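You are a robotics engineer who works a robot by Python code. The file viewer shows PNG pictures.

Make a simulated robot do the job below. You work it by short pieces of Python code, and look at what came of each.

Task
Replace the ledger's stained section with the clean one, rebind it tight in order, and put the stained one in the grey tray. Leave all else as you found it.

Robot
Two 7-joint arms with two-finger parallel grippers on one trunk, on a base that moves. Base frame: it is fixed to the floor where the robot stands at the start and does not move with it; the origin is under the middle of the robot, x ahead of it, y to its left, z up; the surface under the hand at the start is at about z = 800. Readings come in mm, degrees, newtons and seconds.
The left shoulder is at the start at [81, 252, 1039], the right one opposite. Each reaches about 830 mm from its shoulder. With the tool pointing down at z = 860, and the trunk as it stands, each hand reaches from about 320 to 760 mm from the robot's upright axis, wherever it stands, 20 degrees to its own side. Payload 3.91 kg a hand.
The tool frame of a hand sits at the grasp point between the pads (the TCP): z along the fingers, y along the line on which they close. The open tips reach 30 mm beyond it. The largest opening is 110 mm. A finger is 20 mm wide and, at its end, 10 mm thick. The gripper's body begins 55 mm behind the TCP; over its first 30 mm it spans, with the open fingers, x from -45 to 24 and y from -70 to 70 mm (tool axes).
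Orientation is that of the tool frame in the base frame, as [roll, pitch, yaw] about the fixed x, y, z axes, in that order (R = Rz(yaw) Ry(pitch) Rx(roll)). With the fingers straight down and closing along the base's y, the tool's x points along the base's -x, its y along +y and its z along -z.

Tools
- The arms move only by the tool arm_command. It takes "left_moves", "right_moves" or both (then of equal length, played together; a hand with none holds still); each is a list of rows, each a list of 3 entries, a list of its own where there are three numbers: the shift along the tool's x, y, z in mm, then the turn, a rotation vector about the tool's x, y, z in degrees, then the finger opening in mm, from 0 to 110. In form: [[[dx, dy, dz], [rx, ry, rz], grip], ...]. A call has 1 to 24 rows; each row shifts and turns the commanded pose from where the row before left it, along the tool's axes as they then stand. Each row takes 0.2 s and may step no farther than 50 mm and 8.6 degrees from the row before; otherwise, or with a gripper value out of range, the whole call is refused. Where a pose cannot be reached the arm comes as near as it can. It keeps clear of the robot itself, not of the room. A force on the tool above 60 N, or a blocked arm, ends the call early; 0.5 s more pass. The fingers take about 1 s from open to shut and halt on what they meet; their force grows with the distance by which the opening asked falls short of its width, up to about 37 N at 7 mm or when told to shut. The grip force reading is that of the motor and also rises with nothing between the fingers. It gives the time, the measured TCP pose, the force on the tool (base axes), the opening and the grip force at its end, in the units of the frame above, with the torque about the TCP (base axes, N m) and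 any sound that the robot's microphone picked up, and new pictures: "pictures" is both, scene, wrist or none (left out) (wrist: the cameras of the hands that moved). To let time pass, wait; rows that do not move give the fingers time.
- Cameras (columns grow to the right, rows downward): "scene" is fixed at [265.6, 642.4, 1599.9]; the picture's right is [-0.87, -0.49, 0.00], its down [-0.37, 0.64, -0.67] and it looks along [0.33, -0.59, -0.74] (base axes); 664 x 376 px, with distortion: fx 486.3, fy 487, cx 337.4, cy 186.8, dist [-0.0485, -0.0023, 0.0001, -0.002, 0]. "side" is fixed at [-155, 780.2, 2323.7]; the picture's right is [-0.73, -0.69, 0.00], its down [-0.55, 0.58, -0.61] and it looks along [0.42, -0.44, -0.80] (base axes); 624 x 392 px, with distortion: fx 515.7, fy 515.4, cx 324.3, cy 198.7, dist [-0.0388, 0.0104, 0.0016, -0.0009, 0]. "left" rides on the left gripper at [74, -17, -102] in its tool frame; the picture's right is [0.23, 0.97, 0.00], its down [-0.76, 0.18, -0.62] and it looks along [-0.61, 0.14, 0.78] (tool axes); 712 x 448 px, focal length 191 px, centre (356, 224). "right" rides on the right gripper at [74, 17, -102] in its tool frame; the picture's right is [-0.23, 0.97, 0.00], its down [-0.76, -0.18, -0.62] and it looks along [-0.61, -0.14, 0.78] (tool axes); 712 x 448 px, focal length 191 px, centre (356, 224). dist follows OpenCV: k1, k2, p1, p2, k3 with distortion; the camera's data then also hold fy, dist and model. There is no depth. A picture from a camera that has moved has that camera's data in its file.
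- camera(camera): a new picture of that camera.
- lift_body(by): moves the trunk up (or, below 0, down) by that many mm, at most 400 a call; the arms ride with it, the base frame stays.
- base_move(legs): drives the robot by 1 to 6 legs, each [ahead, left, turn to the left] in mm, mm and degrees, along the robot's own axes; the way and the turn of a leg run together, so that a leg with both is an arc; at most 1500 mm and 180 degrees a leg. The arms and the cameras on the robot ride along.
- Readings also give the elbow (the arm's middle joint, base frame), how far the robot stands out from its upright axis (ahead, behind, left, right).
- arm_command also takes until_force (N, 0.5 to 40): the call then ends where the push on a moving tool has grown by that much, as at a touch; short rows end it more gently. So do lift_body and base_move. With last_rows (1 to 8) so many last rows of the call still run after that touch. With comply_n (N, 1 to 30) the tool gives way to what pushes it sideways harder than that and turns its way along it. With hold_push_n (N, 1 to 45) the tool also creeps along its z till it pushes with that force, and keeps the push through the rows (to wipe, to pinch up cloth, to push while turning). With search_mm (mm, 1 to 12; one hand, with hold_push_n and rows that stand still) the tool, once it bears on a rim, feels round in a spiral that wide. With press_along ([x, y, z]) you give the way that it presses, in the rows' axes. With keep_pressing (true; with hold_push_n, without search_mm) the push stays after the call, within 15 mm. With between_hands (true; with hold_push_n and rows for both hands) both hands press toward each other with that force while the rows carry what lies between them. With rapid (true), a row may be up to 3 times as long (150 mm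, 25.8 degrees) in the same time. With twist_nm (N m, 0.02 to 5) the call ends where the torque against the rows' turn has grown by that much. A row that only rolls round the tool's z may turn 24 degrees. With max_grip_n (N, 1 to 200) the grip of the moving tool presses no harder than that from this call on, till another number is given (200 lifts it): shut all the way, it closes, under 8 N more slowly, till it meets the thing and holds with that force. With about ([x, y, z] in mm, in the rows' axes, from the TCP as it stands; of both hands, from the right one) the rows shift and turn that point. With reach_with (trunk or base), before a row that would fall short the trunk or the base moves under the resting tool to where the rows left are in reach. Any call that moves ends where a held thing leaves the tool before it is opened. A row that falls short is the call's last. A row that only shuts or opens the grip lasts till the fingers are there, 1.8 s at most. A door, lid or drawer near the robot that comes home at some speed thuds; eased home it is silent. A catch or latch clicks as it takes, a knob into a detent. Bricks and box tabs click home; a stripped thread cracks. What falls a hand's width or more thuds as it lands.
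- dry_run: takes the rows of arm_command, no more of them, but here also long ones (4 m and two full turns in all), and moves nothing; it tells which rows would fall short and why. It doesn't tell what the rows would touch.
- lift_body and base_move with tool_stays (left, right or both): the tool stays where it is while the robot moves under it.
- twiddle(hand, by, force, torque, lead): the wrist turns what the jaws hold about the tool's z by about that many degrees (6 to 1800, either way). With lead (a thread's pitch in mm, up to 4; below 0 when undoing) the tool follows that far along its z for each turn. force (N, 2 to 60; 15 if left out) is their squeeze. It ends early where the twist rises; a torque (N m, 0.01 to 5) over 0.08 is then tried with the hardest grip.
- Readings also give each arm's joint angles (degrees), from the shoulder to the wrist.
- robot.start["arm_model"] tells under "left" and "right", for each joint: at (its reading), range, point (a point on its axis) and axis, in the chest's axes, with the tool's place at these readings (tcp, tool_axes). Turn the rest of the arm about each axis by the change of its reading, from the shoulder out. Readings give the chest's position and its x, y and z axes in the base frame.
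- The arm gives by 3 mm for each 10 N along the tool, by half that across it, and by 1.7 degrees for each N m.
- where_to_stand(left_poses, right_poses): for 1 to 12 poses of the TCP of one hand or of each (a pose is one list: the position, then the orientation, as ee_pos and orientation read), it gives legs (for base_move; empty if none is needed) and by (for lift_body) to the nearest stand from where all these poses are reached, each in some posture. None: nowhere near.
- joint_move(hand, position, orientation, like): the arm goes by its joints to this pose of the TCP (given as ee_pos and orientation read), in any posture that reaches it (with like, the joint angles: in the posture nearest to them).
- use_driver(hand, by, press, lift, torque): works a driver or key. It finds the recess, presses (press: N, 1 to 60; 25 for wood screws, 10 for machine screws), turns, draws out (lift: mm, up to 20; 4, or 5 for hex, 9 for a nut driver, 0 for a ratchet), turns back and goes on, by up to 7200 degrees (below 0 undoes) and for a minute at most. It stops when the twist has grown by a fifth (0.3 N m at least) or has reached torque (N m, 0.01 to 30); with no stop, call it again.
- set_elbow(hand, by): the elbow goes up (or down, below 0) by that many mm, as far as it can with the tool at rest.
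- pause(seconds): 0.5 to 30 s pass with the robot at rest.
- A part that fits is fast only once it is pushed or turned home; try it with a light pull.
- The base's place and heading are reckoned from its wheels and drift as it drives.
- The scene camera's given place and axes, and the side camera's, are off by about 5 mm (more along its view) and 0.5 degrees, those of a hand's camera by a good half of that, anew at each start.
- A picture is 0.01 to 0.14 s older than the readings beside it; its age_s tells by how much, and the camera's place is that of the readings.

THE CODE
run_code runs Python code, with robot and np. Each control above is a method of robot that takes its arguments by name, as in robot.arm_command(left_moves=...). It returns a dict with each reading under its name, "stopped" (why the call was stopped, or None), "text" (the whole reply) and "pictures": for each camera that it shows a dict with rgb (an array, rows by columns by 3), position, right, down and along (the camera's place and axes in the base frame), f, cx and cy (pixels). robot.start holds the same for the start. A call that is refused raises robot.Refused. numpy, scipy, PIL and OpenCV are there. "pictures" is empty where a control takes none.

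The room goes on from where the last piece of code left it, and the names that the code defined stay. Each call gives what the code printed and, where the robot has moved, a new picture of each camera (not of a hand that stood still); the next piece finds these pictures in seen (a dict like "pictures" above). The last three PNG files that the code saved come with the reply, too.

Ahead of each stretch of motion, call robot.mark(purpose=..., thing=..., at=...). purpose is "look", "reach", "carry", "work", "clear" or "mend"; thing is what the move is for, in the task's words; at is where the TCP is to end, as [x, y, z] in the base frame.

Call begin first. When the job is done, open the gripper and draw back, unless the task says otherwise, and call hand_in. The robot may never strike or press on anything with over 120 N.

Request:
begin()

```text
The code runs in /workdir/runs/start0.
t: 0.0
left_ee_pos: [499.5, 4.3, 1002.4]
left_orientation: [-180.0, -0.1, -180.0]
left_wrist_force: [0.5, -0.6, -0.8]
left_torque: [-0.01, -0.01, -0.02]
left_opening: 109.9
left_grip_force: 0.1
left_joint angles: [125.8, 8.1, -65.6, 85.9, 90.5, -114.8, 78.5]
left_elbow: [412.1, 271.5, 1063.4]
right_ee_pos: [428.8, -415.5, 1042.5]
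right_orientation: [-179.9, 0.0, -179.9]
right_wrist_force: [-0.3, -0.8, 0.0]
right_torque: [0.01, -0.04, 0.0]
right_opening: 109.9
right_grip_force: 0.1
right_joint angles: [20.9, 119.9, 26.6, 106.4, 121.2, -92.1, 27.3]
right_elbow: [145.1, -532.3, 1207.0]
trunk travel left (down, up): [-300.0, 214.0]
robot x, y, heading: [-3.1, 0.3, -0.1]
stands out: [544.0, 316.0, 342.0, 613.0]
chest position: [64.4, 1.0, 1049.6]
chest axes: [[0.8328, 0.0, -0.5536], [0.0, 1.0, 0.0], [0.5536, 0.0, 0.8328]]
at 0 s; pictures: scene, right, left, side
```

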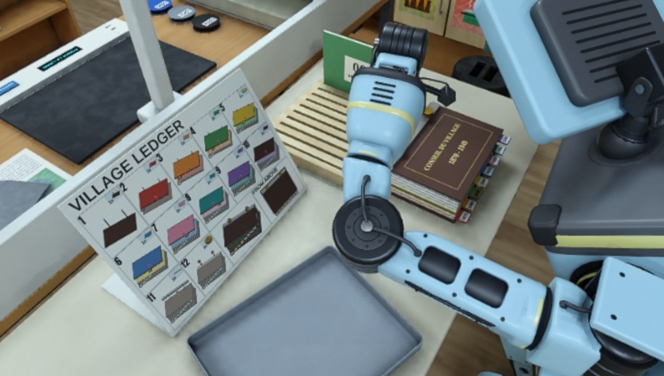

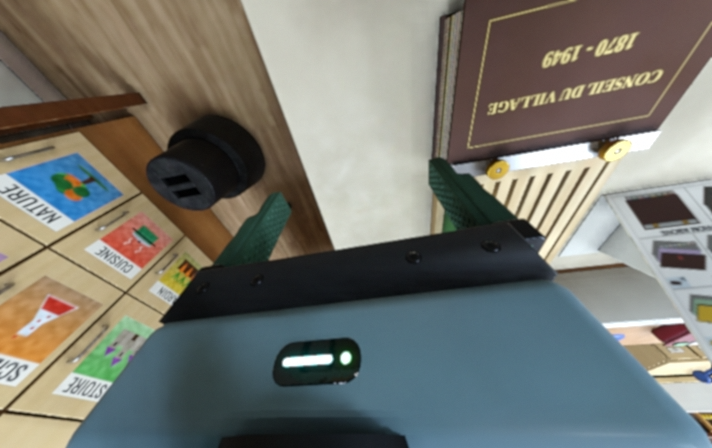

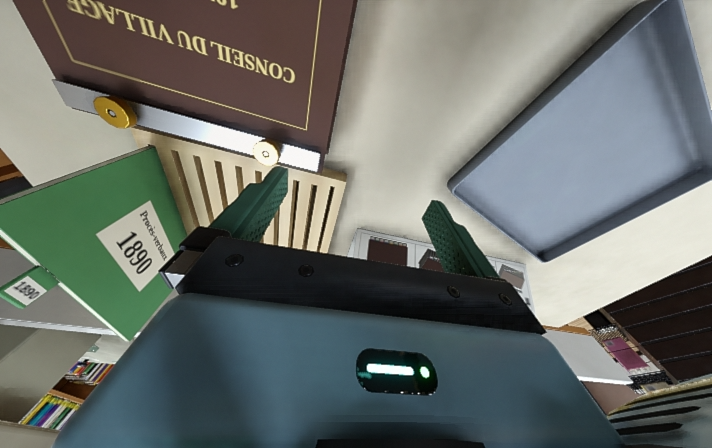

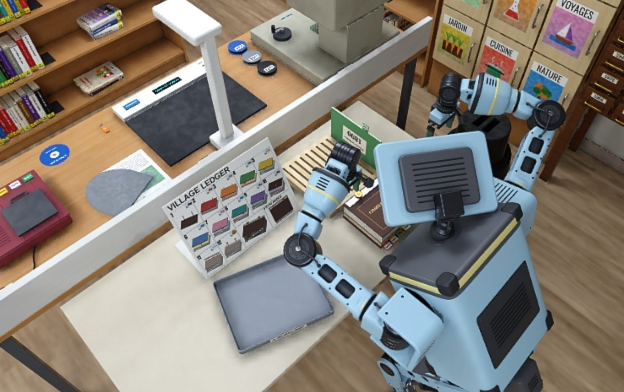

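```python
from PIL import Image
import cv2, json
print(robot.start.keys())
P=robot.start['pictures']
for k,v in P.items():
    print(k,{a:(b if a!='rgb' else b.shape) for a,b in v.items()})
def crop(p,x0,y0,x1,y1,s,name):
    im=p['rgb'] if isinstance(p,dict) else p
    c=Image.fromarray(im[y0:y1,x0:x1]).resize((int((x1-x0)*s),int((y1-y0)*s)),Image.LANCZOS)
    c.save(name)
crop(P['scene'],50,50,320,345,4,'a.png')
crop(P['scene'],260,10,530,240,4,'b.png')
crop(P['side'],160,90,430,365,4,'c.png')
print(json.dumps(robot.start['arm_model'],default=str))
```

```text
dict_keys(['stopped', 'text', 't', 'left_ee_pos', 'left_orientation', 'left_wrist_force', 'left_torque', 'left_opening', 'left_grip_force', 'left_joint angles', 'left_elbow', 'right_ee_pos', 'right_orientation', 'right_wrist_force', 'right_torque', 'right_opening', 'right_grip_force', 'right_joint angles', 'right_elbow', 'trunk travel left (down, up)', 'robot x, y, heading', 'stands out', 'chest position', 'chest axes', 'pictures', 'arm_model'])
scene {'position': array([ 265.6,  642.4, 1599.9]), 'right': array([-0.869 , -0.4948,  0.    ]), 'down': array([-0.3656,  0.6421, -0.6739]), 'along': array([ 0.3334, -0.5856, -0.7389]), 'f': 486.3, 'cx': 337.4, 'cy': 186.8, 'fy': 487.0, 'dist': array([-0.0485, -0.0023,  0.0001, -0.002 ,  0.    ]), 'model': 'radial', 'age_s': 0.121, 'rgb': (376, 664, 3)}
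right {'position': array([ 356.3, -400.1, 1141.8]), 'right': array([0.2254, 0.9743, 0.0011]), 'down': array([ 0.7611, -0.1769,  0.624 ]), 'along': array([ 0.6082, -0.1398, -0.7815]), 'f': 191.4, 'cx': 356.0, 'cy': 224.0, 'age_s': 0.122, 'rgb': (448, 712, 3)}
left {'position': array([ 426.3,  -13.3, 1105.9]), 'right': array([-2.283e-01,  9.736e-01, -3.000e-04]), 'down': array([0.7623, 0.179 , 0.622 ]), 'along': array([ 0.6057,  0.1417, -0.783 ]), 'f': 191.4, 'cx': 356.0, 'cy': 224.0, 'age_s': 0.124, 'rgb': (448, 712, 3)}
side {'position': array([-155. ,  780.2, 2323.7]), 'right': array([-0.7265, -0.6871,  0.    ]), 'down': array([-0.5469,  0.5783, -0.6053]), 'along': array([ 0.4159, -0.4398, -0.796 ]), 'f': 515.7, 'cx': 324.3, 'cy': 198.7, 'fy': 515.4, 'dist': array([-0.0388,  0.0104,  0.0016, -0.0009,  0.    ]), 'model': 'radial', 'age_s': 0.121, 'rgb': (392, 624, 3)}
{"left": {"at": [125.78, 8.06, -65.62, 85.9, 90.53, -114.79, 78.54], "range": [[-66.0, 170.0], [-23.0, 147.0], [-147.0, 147.0], [2.0, 144.0], [-164.0, 164.0], [-115.0, 115.0], [-172.0, 172.0]], "point": [[20.0, 182.0, 0.0], [20.0, 252.0, 0.0], [100.2, 266.0, 57.8], [283.2, 271.6, 204.9], [299.7, 190.3, 265.6], [283.0, 4.5, 359.6], [313.4, 4.5, 313.7]], "axis": [[0.0, -1.0, 0.0], [-0.5846, 0.0, 0.8113], [-0.8033, -0.1401, -0.5788], [0.5794, -0.4087, -0.7051], [0.08, 0.8895, -0.4499], [-0.8164, -0.2005, -0.5416], [-0.5528, -0.0002, 0.8333]], "slides": [false, false, false, false, false, false, false], "tcp": [388.0, 4.5, 201.2], "tool_axes": [[-0.8333, -0.0018, -0.5528], [-0.0016, 1.0, -0.0008], [0.5528, 0.0002, -0.8333]]}, "right": {"at": [20.93, 119.86, 26.6, 106.44, 121.17, -92.11, 27.35], "range": [[-66.0, 170.0], [-23.0, 147.0], [-147.0, 147.0], [2.0, 144.0], [-164.0, 164.0], [-115.0, 115.0], [-172.0, 172.0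]], "point": [[20.0, -182.0, 0.0], [20.0, -252.0, 0.0], [2.2, -338.6, 46.4], [-18.3, -533.9, 175.2], [53.1, -511.9, 245.8], [203.2, -415.9, 354.9], [233.7, -415.9, 309.1]], "axis": [[0.0, -1.0, 0.0], [-0.934, 0.0, -0.3572], [-0.1778, -0.8673, 0.465], [-0.6952, 0.4452, 0.5644], [0.7184, 0.4592, 0.5226], [0.3825, -0.8882, 0.2547], [0.5543, 0.0, -0.8323]], "slides": [false, false, false, false, false, false, false], "tcp": [308.5, -415.9, 196.8], "tool_axes": [[-0.8323, -0.0002, -0.5543], [-0.0002, 1.0, -0.0001], [0.5543, 0.0, -0.8323]]}}
at 0 s; pictures: a.png, b.png, c.png
```

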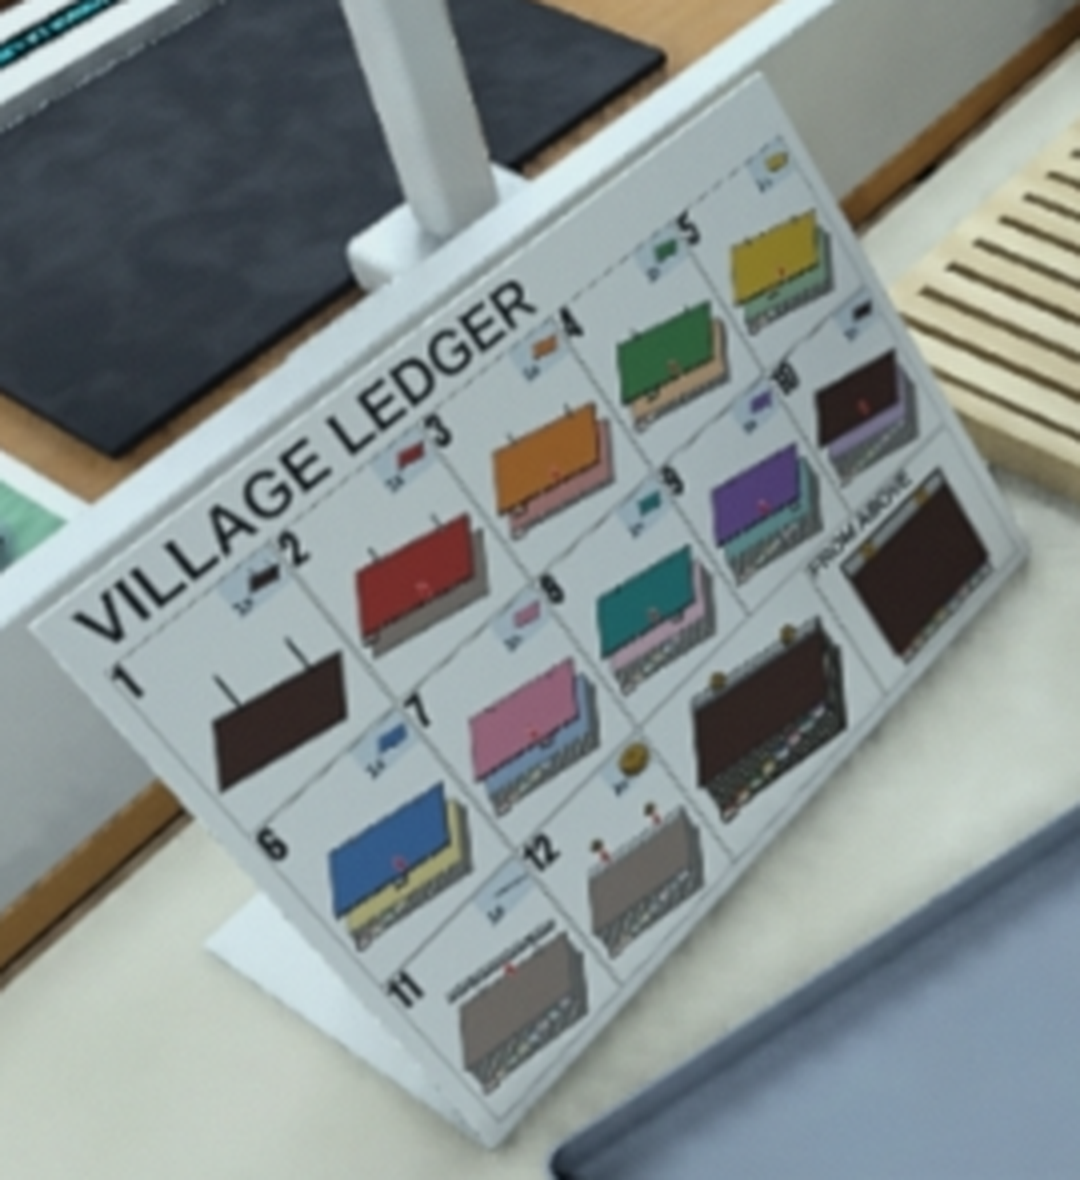

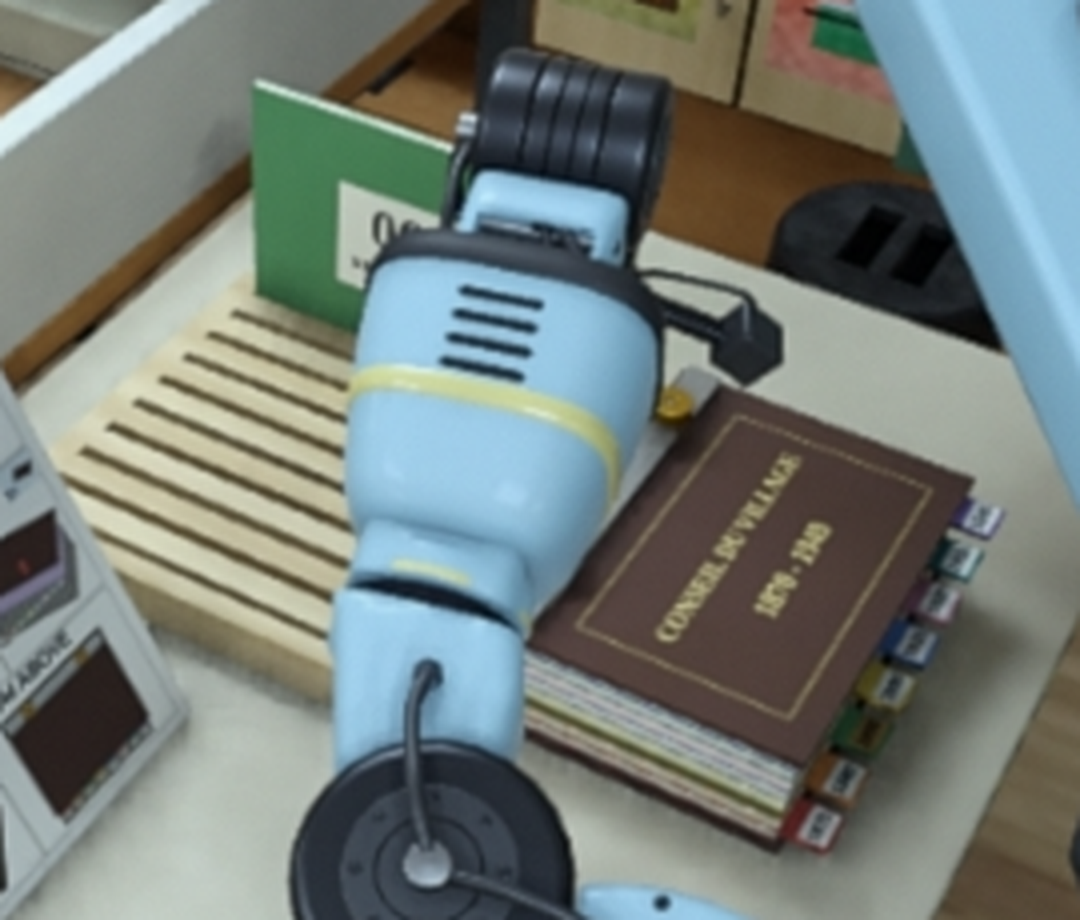

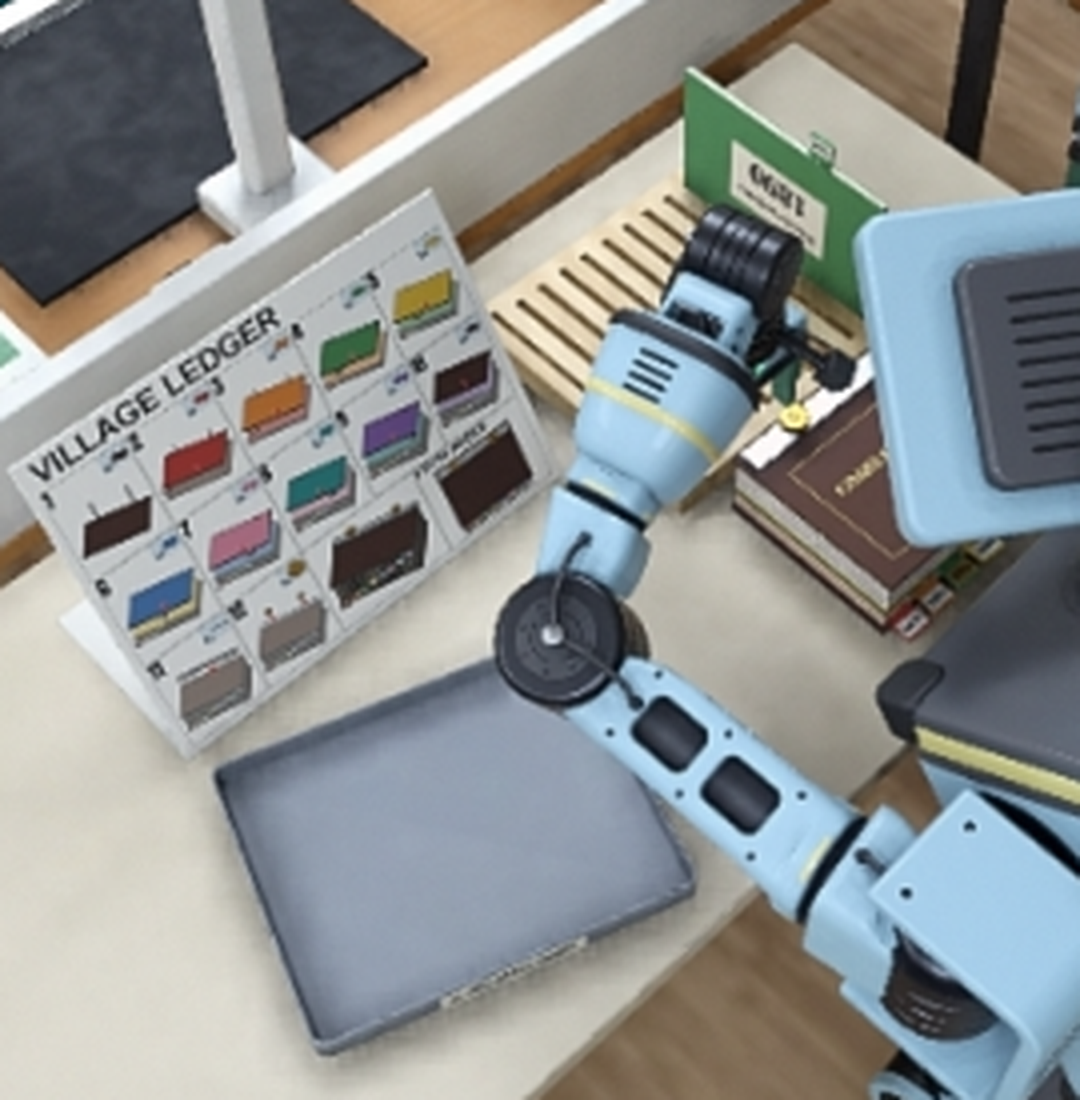

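```python
from scipy.spatial.transform import Rotation as Rot
from scipy.optimize import least_squares
def K_of(p):
    return np.array([[p['f'],0,p['cx']],[0,p.get('fy',p['f']),p['cy']],[0,0,1.]]), np.array(p.get('dist',np.zeros(5)),float)
def Rc(p): return np.array([p['right'],p['down'],p['along']],float)
def proj(p,X):
    X=np.atleast_2d(np.array(X,float)); K,d=K_of(p)
    Xc=(X-p['position'])@Rc(p).T
    uv,_=cv2.projectPoints(Xc.reshape(-1,1,3),np.zeros(3),np.zeros(3),K,d)
    return uv.reshape(-1,2)
def ray(p,u,v):
    K,d=K_of(p)
    n=cv2.undistortPoints(np.array([[[u,v]]],float),K,d).ravel()
    r=Rc(p).T@np.array([n[0],n[1],1.]); return r/np.linalg.norm(r)
def onz(p,u,v,z):
    r=ray(p,u,v); o=np.array(p['position']); return o+r*(z-o[2])/r[2]
def tri(*obs):
    A=np.zeros((3,3));b=np.zeros(3)
    for p,u,v in obs:
        r=ray(p,u,v);M=np.eye(3)-np.outer(r,r);A+=M;b+=M@p['position']
    X=np.linalg.solve(A,b)
    return X.round(1),[ (proj(p,X)[0]-[u,v]).round(1).tolist() for p,u,v in obs]
def avg(cam,n=8):
    ims=[robot.camera(camera=cam)['pictures'][cam] for i in range(n)]
    p=dict(ims[-1]); p['rgb']=np.mean([i['rgb'].astype(float) for i in ims],0).round().astype(np.uint8); return p
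def cropg(p,x0,y0,x1,y1,s,name,step=10,gamma=1.0):
    im=p['rgb'] if isinstance(p,dict) else p
    a=im[y0:y1,x0:x1]
    if gamma!=1: a=(255*(a/255.)**gamma).astype(np.uint8)
    c=np.array(Image.fromarray(a).resize((int((x1-x0)*s),int((y1-y0)*s)),Image.BICUBIC))
    for x in range((x0//step+1)*step,x1,step):
        X=int((x-x0+0.5)*s); cv2.line(c,(X,0),(X,8),(255,255,0),1); 
        if (x//step)%2==0: cv2.putText(c,str(x),(X-14,22),cv2.FONT_HERSHEY_SIMPLEX,0.42,(255,0,0),1,cv2.LINE_AA)
    for y in range((y0//step+1)*step,y1,step):
        Y=int((y-y0+0.5)*s); cv2.line(c,(0,Y),(8,Y),(255,255,0),1); 
        if (y//step)%2==0: cv2.putText(c,str(y),(10,Y+4),cv2.FONT_HERSHEY_SIMPLEX,0.42,(255,0,0),1,cv2.LINE_AA)
    Image.fromarray(c).save(name)
S0={c:avg(c,6) for c in ['scene','side','left','right']}
cropg(S0['left'],0,0,380,350,3,'a.png')
cropg(S0['right'],400,0,712,280,4,'b.png')
cropg(S0['scene'],370,90,520,235,7,'c.png')
```

```text
at 0 s; pictures: a.png, b.png, c.png
```

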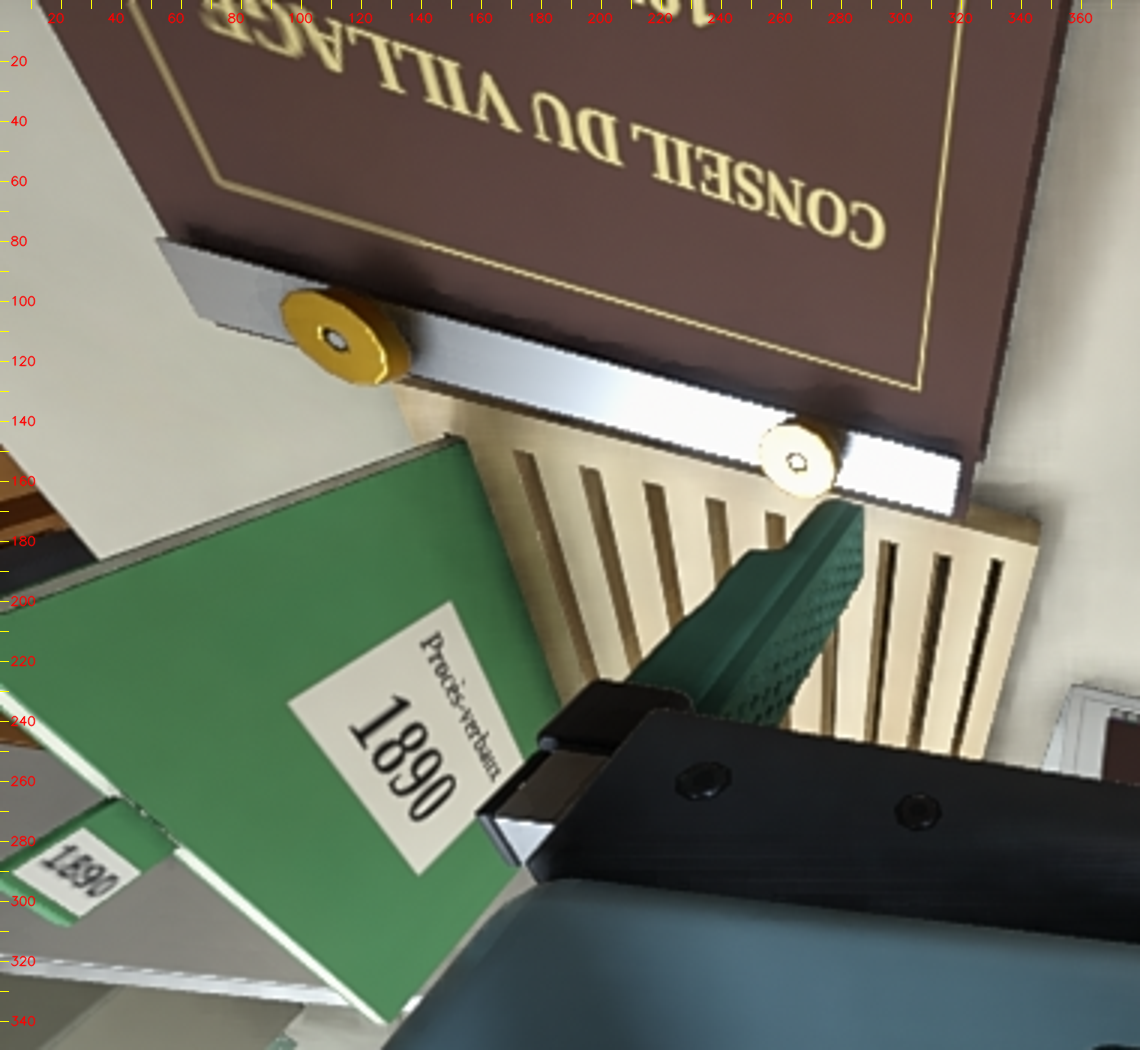

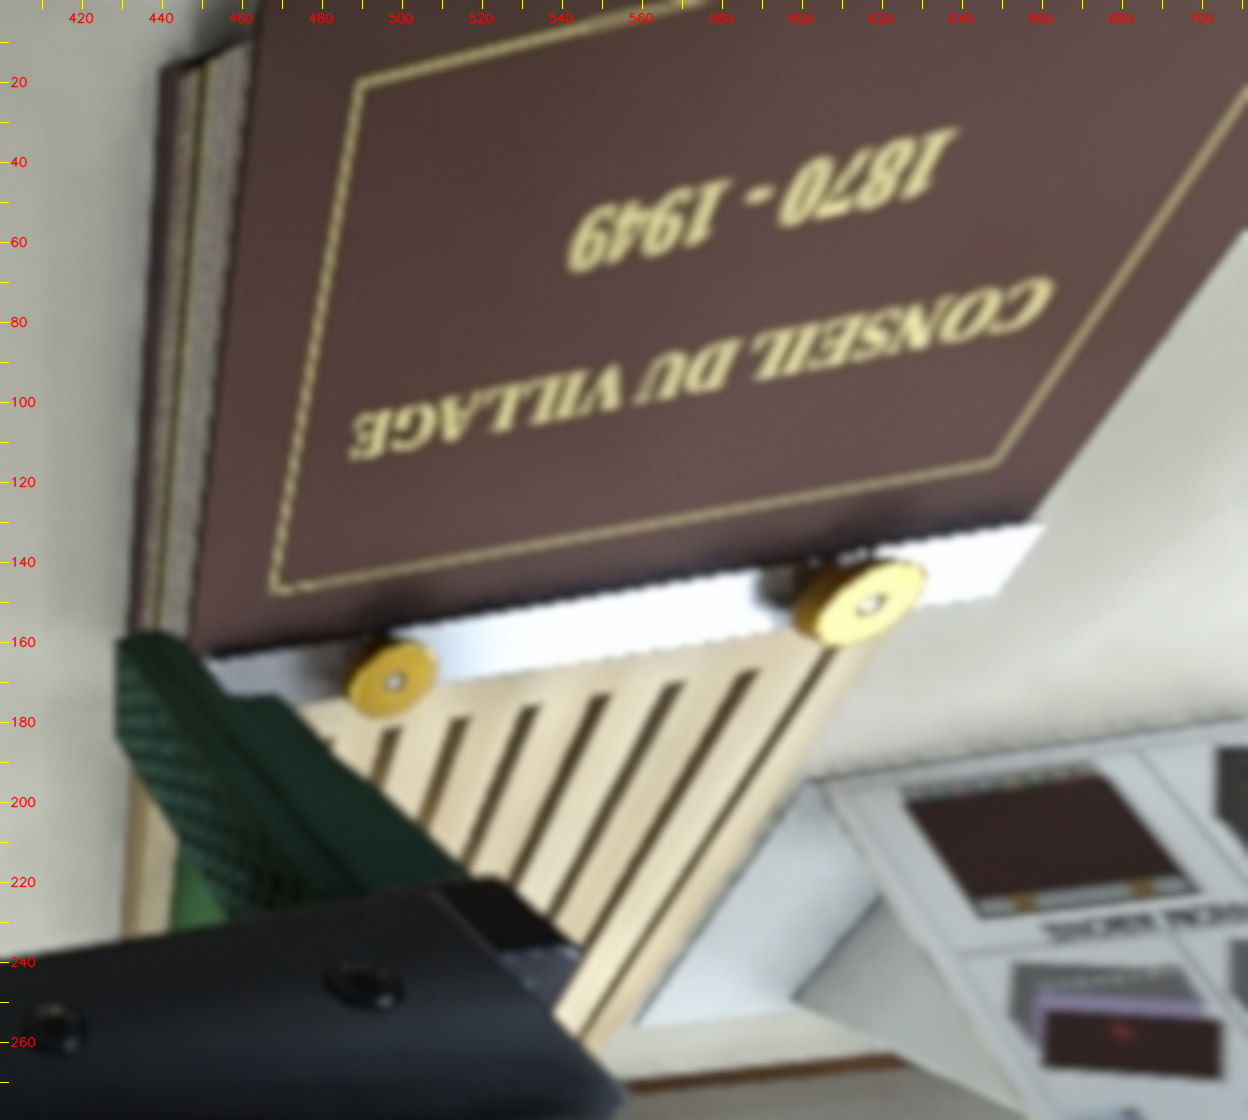

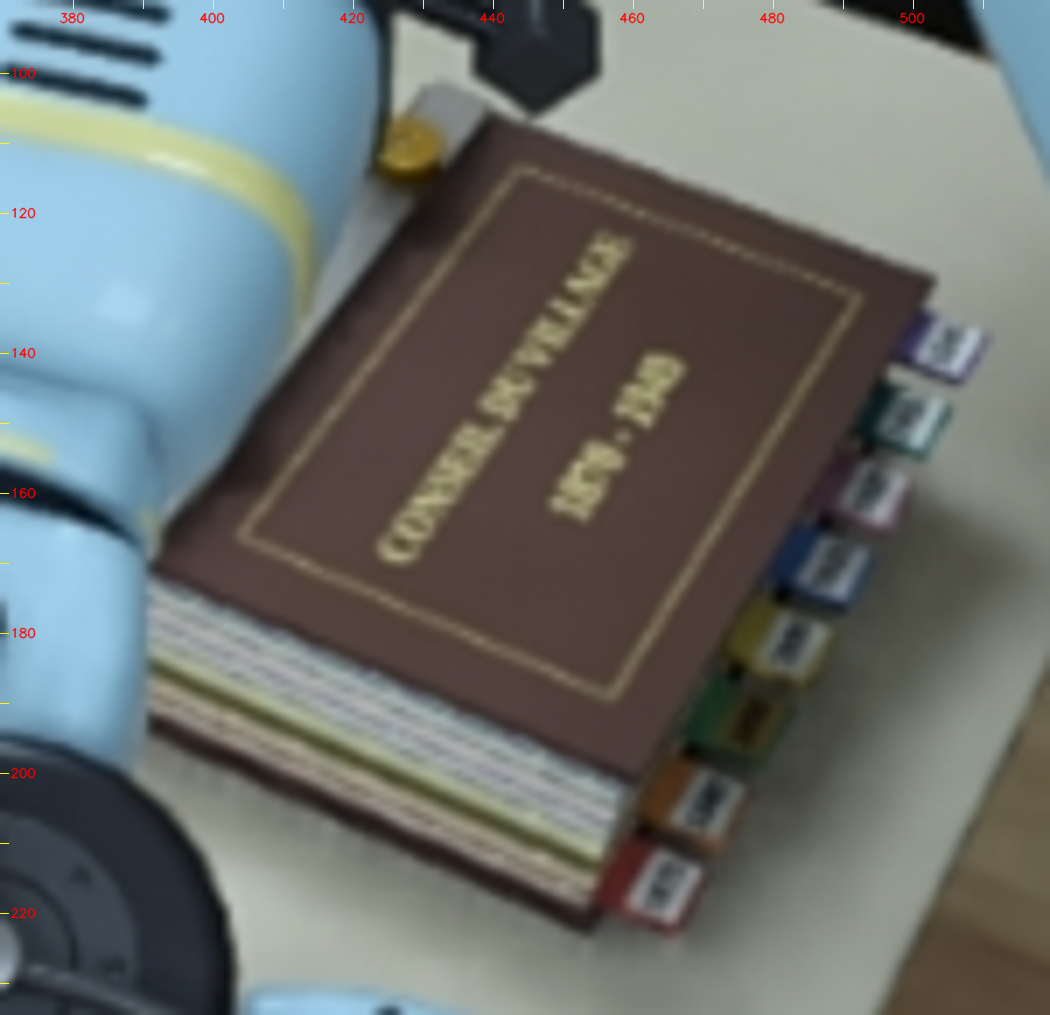

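```python
L,R,SC,SD=S0['left'],S0['right'],S0['scene'],S0['side']
print('nutR',tri((L,111.3,112.6),(R,498,169.6)), tri((L,111.3,112.6),(R,498,169.6),(SC,428,110)))
print('nutL',tri((L,265.3,153.3),(R,617,150.3)))
print('gold far R',tri((L,72.5,60),(R,467.5,147.3)),tri((L,72.5,60),(R,467.5,147.3),(SC,444,113.5)))
print('gold far L',tri((L,306,129.3),(R,648.7,115)),tri((L,306,129.3),(R,648.7,115),(SC,403.7,166)))
print('gold near R',tri((R,489.5,20.5),(SC,492.5,131.7)))
print('bar R near',tri((L,51.5,79),(R,450.5,164)))
print('bar L near',tri((L,320,152),(R,661,130.3)))
print('bar L far',tri((L,317.7,171),(R,649,148)))
cropg(SD,270,90,420,260,7,'a.png')
cropg(SC,255,20,400,195,6,'b.png')
cropg(SD,200,230,360,365,7,'c.png')
```

```text
nutR (array([ 506.1, -235. ,  893.4]), [[0.4, -4.5], [-0.1, 3.1]]) (array([ 512.2, -233.3,  891.1]), [[8.1, 2.6], [-0.7, 6.3], [4.1, 1.0]])
nutL (array([512.3, -93. , 893.9]), [[0.8, -3.8], [-0.7, 3.4]])
gold far R (array([ 474. , -269.6,  872.3]), [[-0.4, -4.8], [-0.3, 3.0]]) (array([ 480.6, -267.6,  869.7]), [[9.8, 5.0], [-0.2, 6.7], [4.8, 0.9]])
gold far L (array([483.7, -55.6, 872.9]), [[0.9, -3.8], [-1.6, 3.7]]) (array([489.9, -53.9, 872.3]), [[2.1, 2.3], [-4.1, 8.6], [4.9, 2.3]])
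gold near R (array([ 359.6, -261.3,  869. ]), [[-0.9, 15.6], [5.1, 1.5]])
bar R near (array([ 492.5, -292.1,  876.8]), [[-0.2, -6.0], [-0.1, 3.7]])
bar L near (array([503.4, -37. , 879.8]), [[0.7, -2.8], [-1.0, 2.7]])
bar L far (array([526.1, -37. , 880.7]), [[0.8, -3.0], [-0.7, 2.9]])
at 0 s; pictures: a.png, b.png, c.png
```

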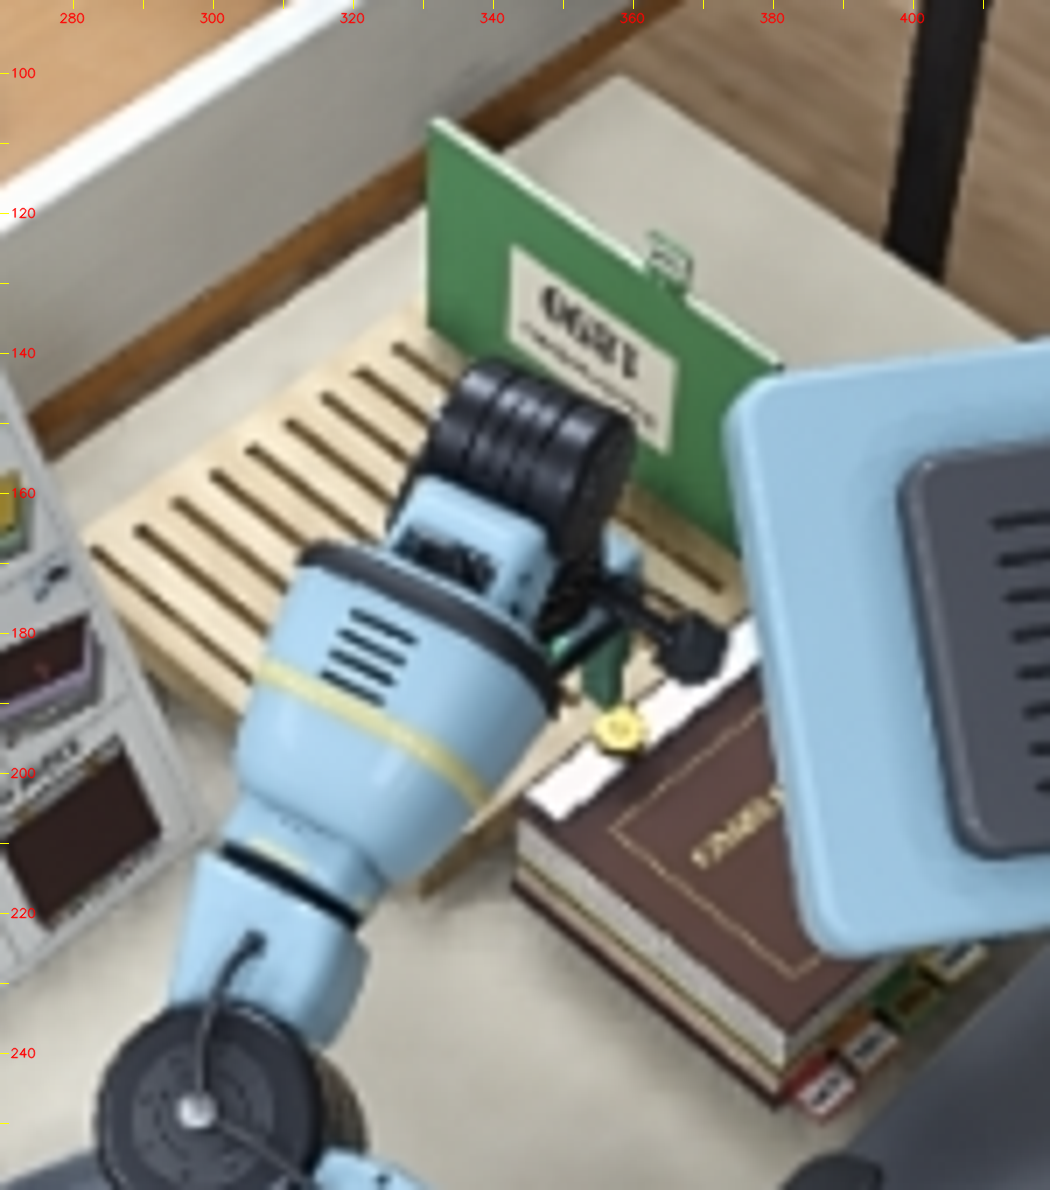

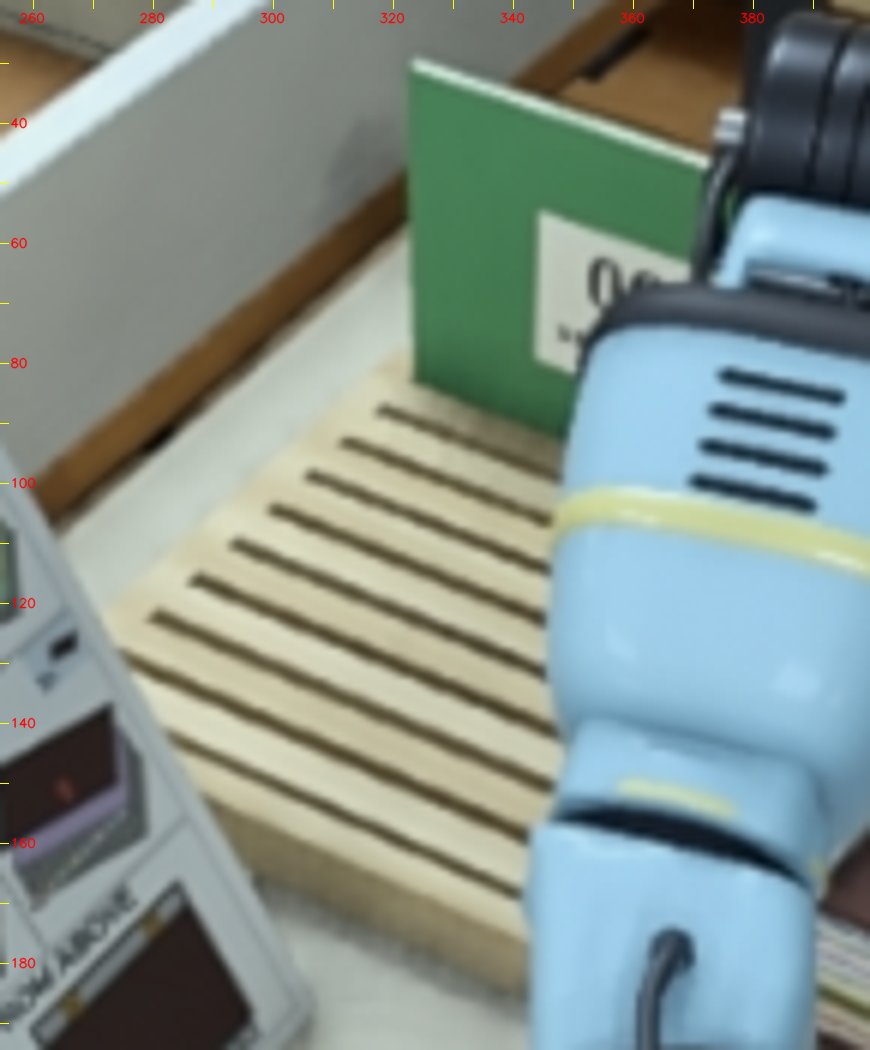

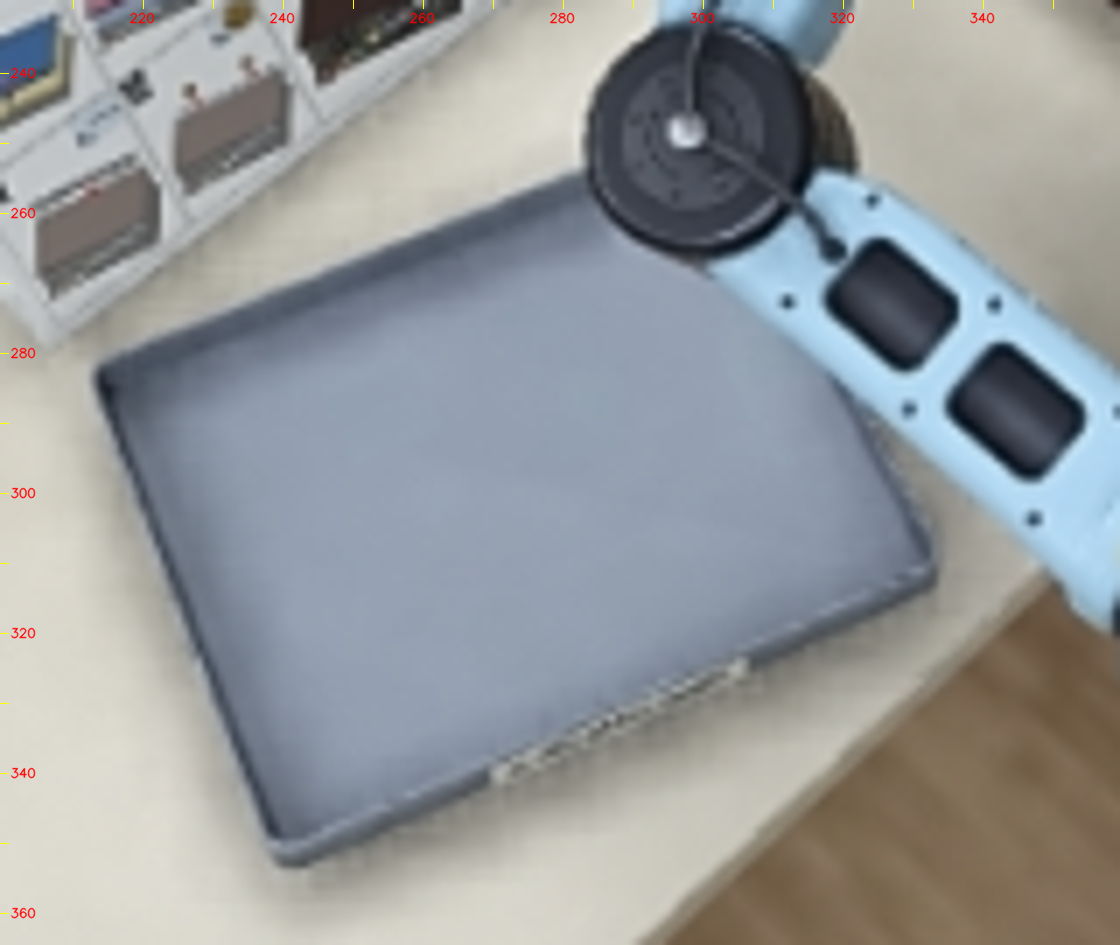

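```python
np.set_printoptions(precision=1,suppress=True,linewidth=160)
print('table edge side',[onz(SD,*q,800) for q in [(348,311),(291,364),(358,100.5),(414,138)]])
print('table edge scene',[onz(SC,*q,800) for q in [(494.5,234),(519.5,184),(416,375)]])
print('cover nearL',tri((SC,460.5,200.3),(SD,382.3,237)))
print('back nearL',tri((SC,454.3,222.5),(SD,380.5,247.7)))
print('red tab outer L',tri((SC,465.5,222.5),(SD,387,249.3)))
print('gold near L',tri((SC,457,189.3),(SD,383.5,228.7)))
print('gold far L',tri((SC,403.7,166),(SD,357,208)))
print('green top far',tri((SC,323.5,30),(SD,331.5,106.5)),tri((SC,323.5,30),(SD,331.5,106.5),(L,129,340)))
print('green bottom far',tri((SC,323.7,83),(SD,330.5,136)))
print('slot1 far',tri((SC,317.5,87.7),(SD,326,138.7)))
print('slot7 far',tri((SC,279.7,122),(SD,294.5,161)))
print('green top near',onz(SD,381.5,142,985))
for nm,q in dict(a=(439.5,105.7),b=(503.3,129),c=(460.5,200.3),d=(391.5,170)).items(): print('cover',nm,onz(SC,*q,870))
tabs=[(510.7,137.5),(506.7,144),(505.5,148.5),(501.3,155),(500,159.5),(495.8,165.5),(494.3,170),(490,176.5),(488.5,181),(484,188),(483,192),(478.3,199.5),(477,204),(472,211),(470.7,215),(465.7,222.5)]
for i,q in enumerate(tabs): print(i//2,onz(SC,*q,864-7.4*(i//2)))
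print('tray',[onz(SD,*q,822) for q in [(213,283),(239,352),(333,310)]],[onz(SC,*q,822) for q in [(188,340),(330,247),(421,340)]])
cropg(SC,180,200,664,376,2.4,'a.png',step=20)
```

```text
table edge side [array([277.1, 213.2, 800. ]), array([286.5, 458. , 800. ]), array([ 903.8, -553. ,  800. ]), array([ 589.1, -540.4,  800. ])]
table edge scene [array([280.3, -37.6, 800. ]), array([ 273.3, -202.5,  800. ]), array([304.5, 310.2, 800. ])]
cover nearL (array([369.1, -65.6, 825.2]), [[0.3, 0.6], [-0.1, -0.4]])
back nearL (array([370.1, -68. , 748.6]), [[-0.0, -0.1], [0.0, 0.1]])
red tab outer L (array([347.6, -76.6, 753. ]), [[-0.0, 0.0], [0.0, 0.0]])
gold near L (array([388.2, -96.3, 821.5]), [[-0.0, -0.0], [0.0, 0.0]])
gold far L (array([515.4, -99.3, 824.8]), [[0.4, 0.6], [-0.2, -0.4]])
green top far (array([ 851.9, -321.6,  954.7]), [[1.1, 0.7], [-0.6, -0.5]]) (array([ 832.7, -292.5,  980.6]), [[1.5, -1.5], [-2.1, 0.6], [-2.0, -1.8]])
green bottom far (array([ 855.5, -322.1,  789.2]), [[1.0, 0.7], [-0.6, -0.5]])
slot1 far (array([ 864.4, -303.7,  781.2]), [[1.2, 0.8], [-0.7, -0.6]])
slot7 far (array([ 869.9, -126.1,  784.3]), [[1.5, 0.9], [-0.9, -0.7]])
green top near [ 570.9 -284.2  985. ]
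cover a [ 511.8 -287.1  870. ]
cover b [ 352.2 -280.9  870. ]
cover c [364.1 -25.8 870. ]
cover d [519.8 -33.7 870. ]
0 [ 329.5 -268.1  864. ]
0 [ 331.3 -242.   864. ]
1 [ 330.1 -234.8  856.6]
1 [ 332.2 -209.4  856.6]
2 [ 331.2 -202.3  849.2]
2 [ 333.7 -179.2  849.2]
3 [ 333.1 -172.1  841.8]
3 [ 335.3 -148.2  841.8]
4 [ 334.7 -141.2  834.4]
4 [ 336.8 -116.4  834.4]
5 [ 335.7 -111.5  827. ]
5 [337.7 -86.  827. ]
6 [336.7 -79.5 819.6]
6 [339.6 -55.8 819.6]
7 [339.1 -50.7 812.2]
7 [341.5 -26.4 812.2]
tray [array([656. , 450.4, 822. ]), array([419.1, 544.3, 822. ]), array([307.4, 251.3, 822. ])] [array([662.7, 455.5, 822. ]), array([550.7, 170.6, 822. ]), array([320.3, 260.2, 822. ])]
at 0 s; pictures: a.png
```

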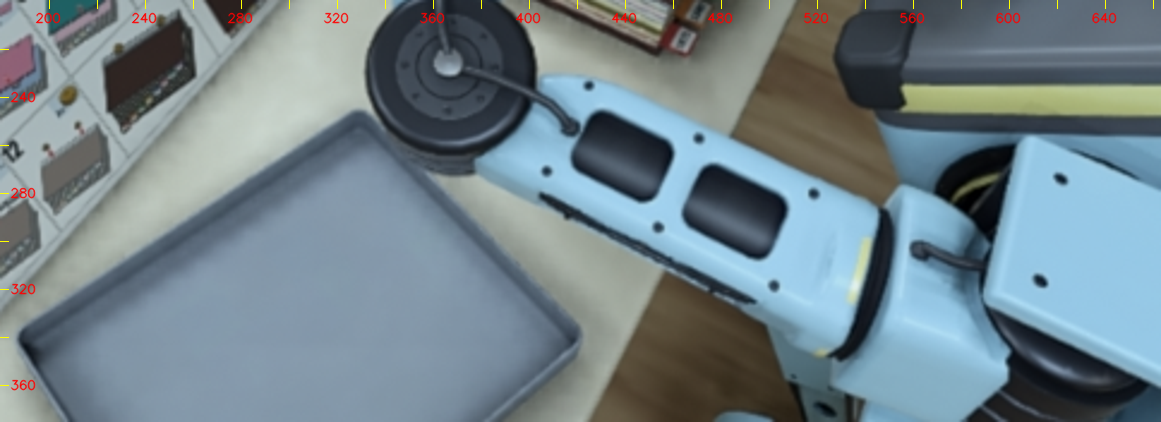

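```python
def Rof(o): return Rot.from_euler('xyz',o,degrees=True).as_matrix()
def eul(Rm): return Rot.from_matrix(Rm).as_euler('xyz',degrees=True)
st=robot.start
last=dict(st)
def pose(r,h): return np.array(r[h+'_ee_pos'],float),Rof(r[h+'_orientation'])
for h,p in (('left',L),('right',R)):
    t,Rm=pose(st,h)
    print(h,'cam in tool',Rm.T@(p['position']-t),(Rc(p)@Rm).round(4).tolist())
    pts=np.array([[sx*10,sy*55,30] for sy in(-1,1) for sx in(-1,1)]+[[sx*10,sy*65,30] for sy in(-1,1) for sx in(-1,1)])
    print(proj(p,pts@Rm.T+t))
cropg(L,200,150,520,300,4,'a.png')
cropg(R,190,140,540,290,3.6,'b.png')
print('green near bottom',onz(L,155,146,822),onz(L,148,144.5,822))
print('pages corner R',onz(R,461.5,10,865),'gold',onz(R,489.5,20.5,871),onz(R,467.5,147.3,871),'back',onz(R,440,17,803))
```

```text
left cam in tool [  73.4  -17.6 -103.4] [[0.2283, 0.9736, 0.0007], [-0.7612, 0.179, -0.6233], [-0.6071, 0.1417, 0.7819]]
[[285.2 190.3]
 [285.3 166.1]
 [415.9 216.3]
 [426.4 196.6]
 [271.9 187.6]
 [270.9 163. ]
 [426.6 218.4]
 [437.8 199.1]]
right cam in tool [ 72.5  15.4 -99.3] [[-0.2271, 0.9739, -0.0028], [-0.7608, -0.1793, -0.6237], [-0.608, -0.1395, 0.7817]]
[[296.4 217.7]
 [285.7 197.6]
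 [430.8 191.1]
 [431.2 166.3]
 [285.4 219.9]
 [273.9 200.2]
 [444.5 188.4]
 [446.  163.1]]
green near bottom [ 572.8 -274.6  822. ] [ 572.8 -283.5  822. ]
pages corner R [ 334.1 -288.7  865. ] gold [ 348.1 -263.6  871. ] [ 470.4 -269.1  871. ] back [ 329.3 -288.6  803. ]
at 0 s; pictures: a.png, b.png
```

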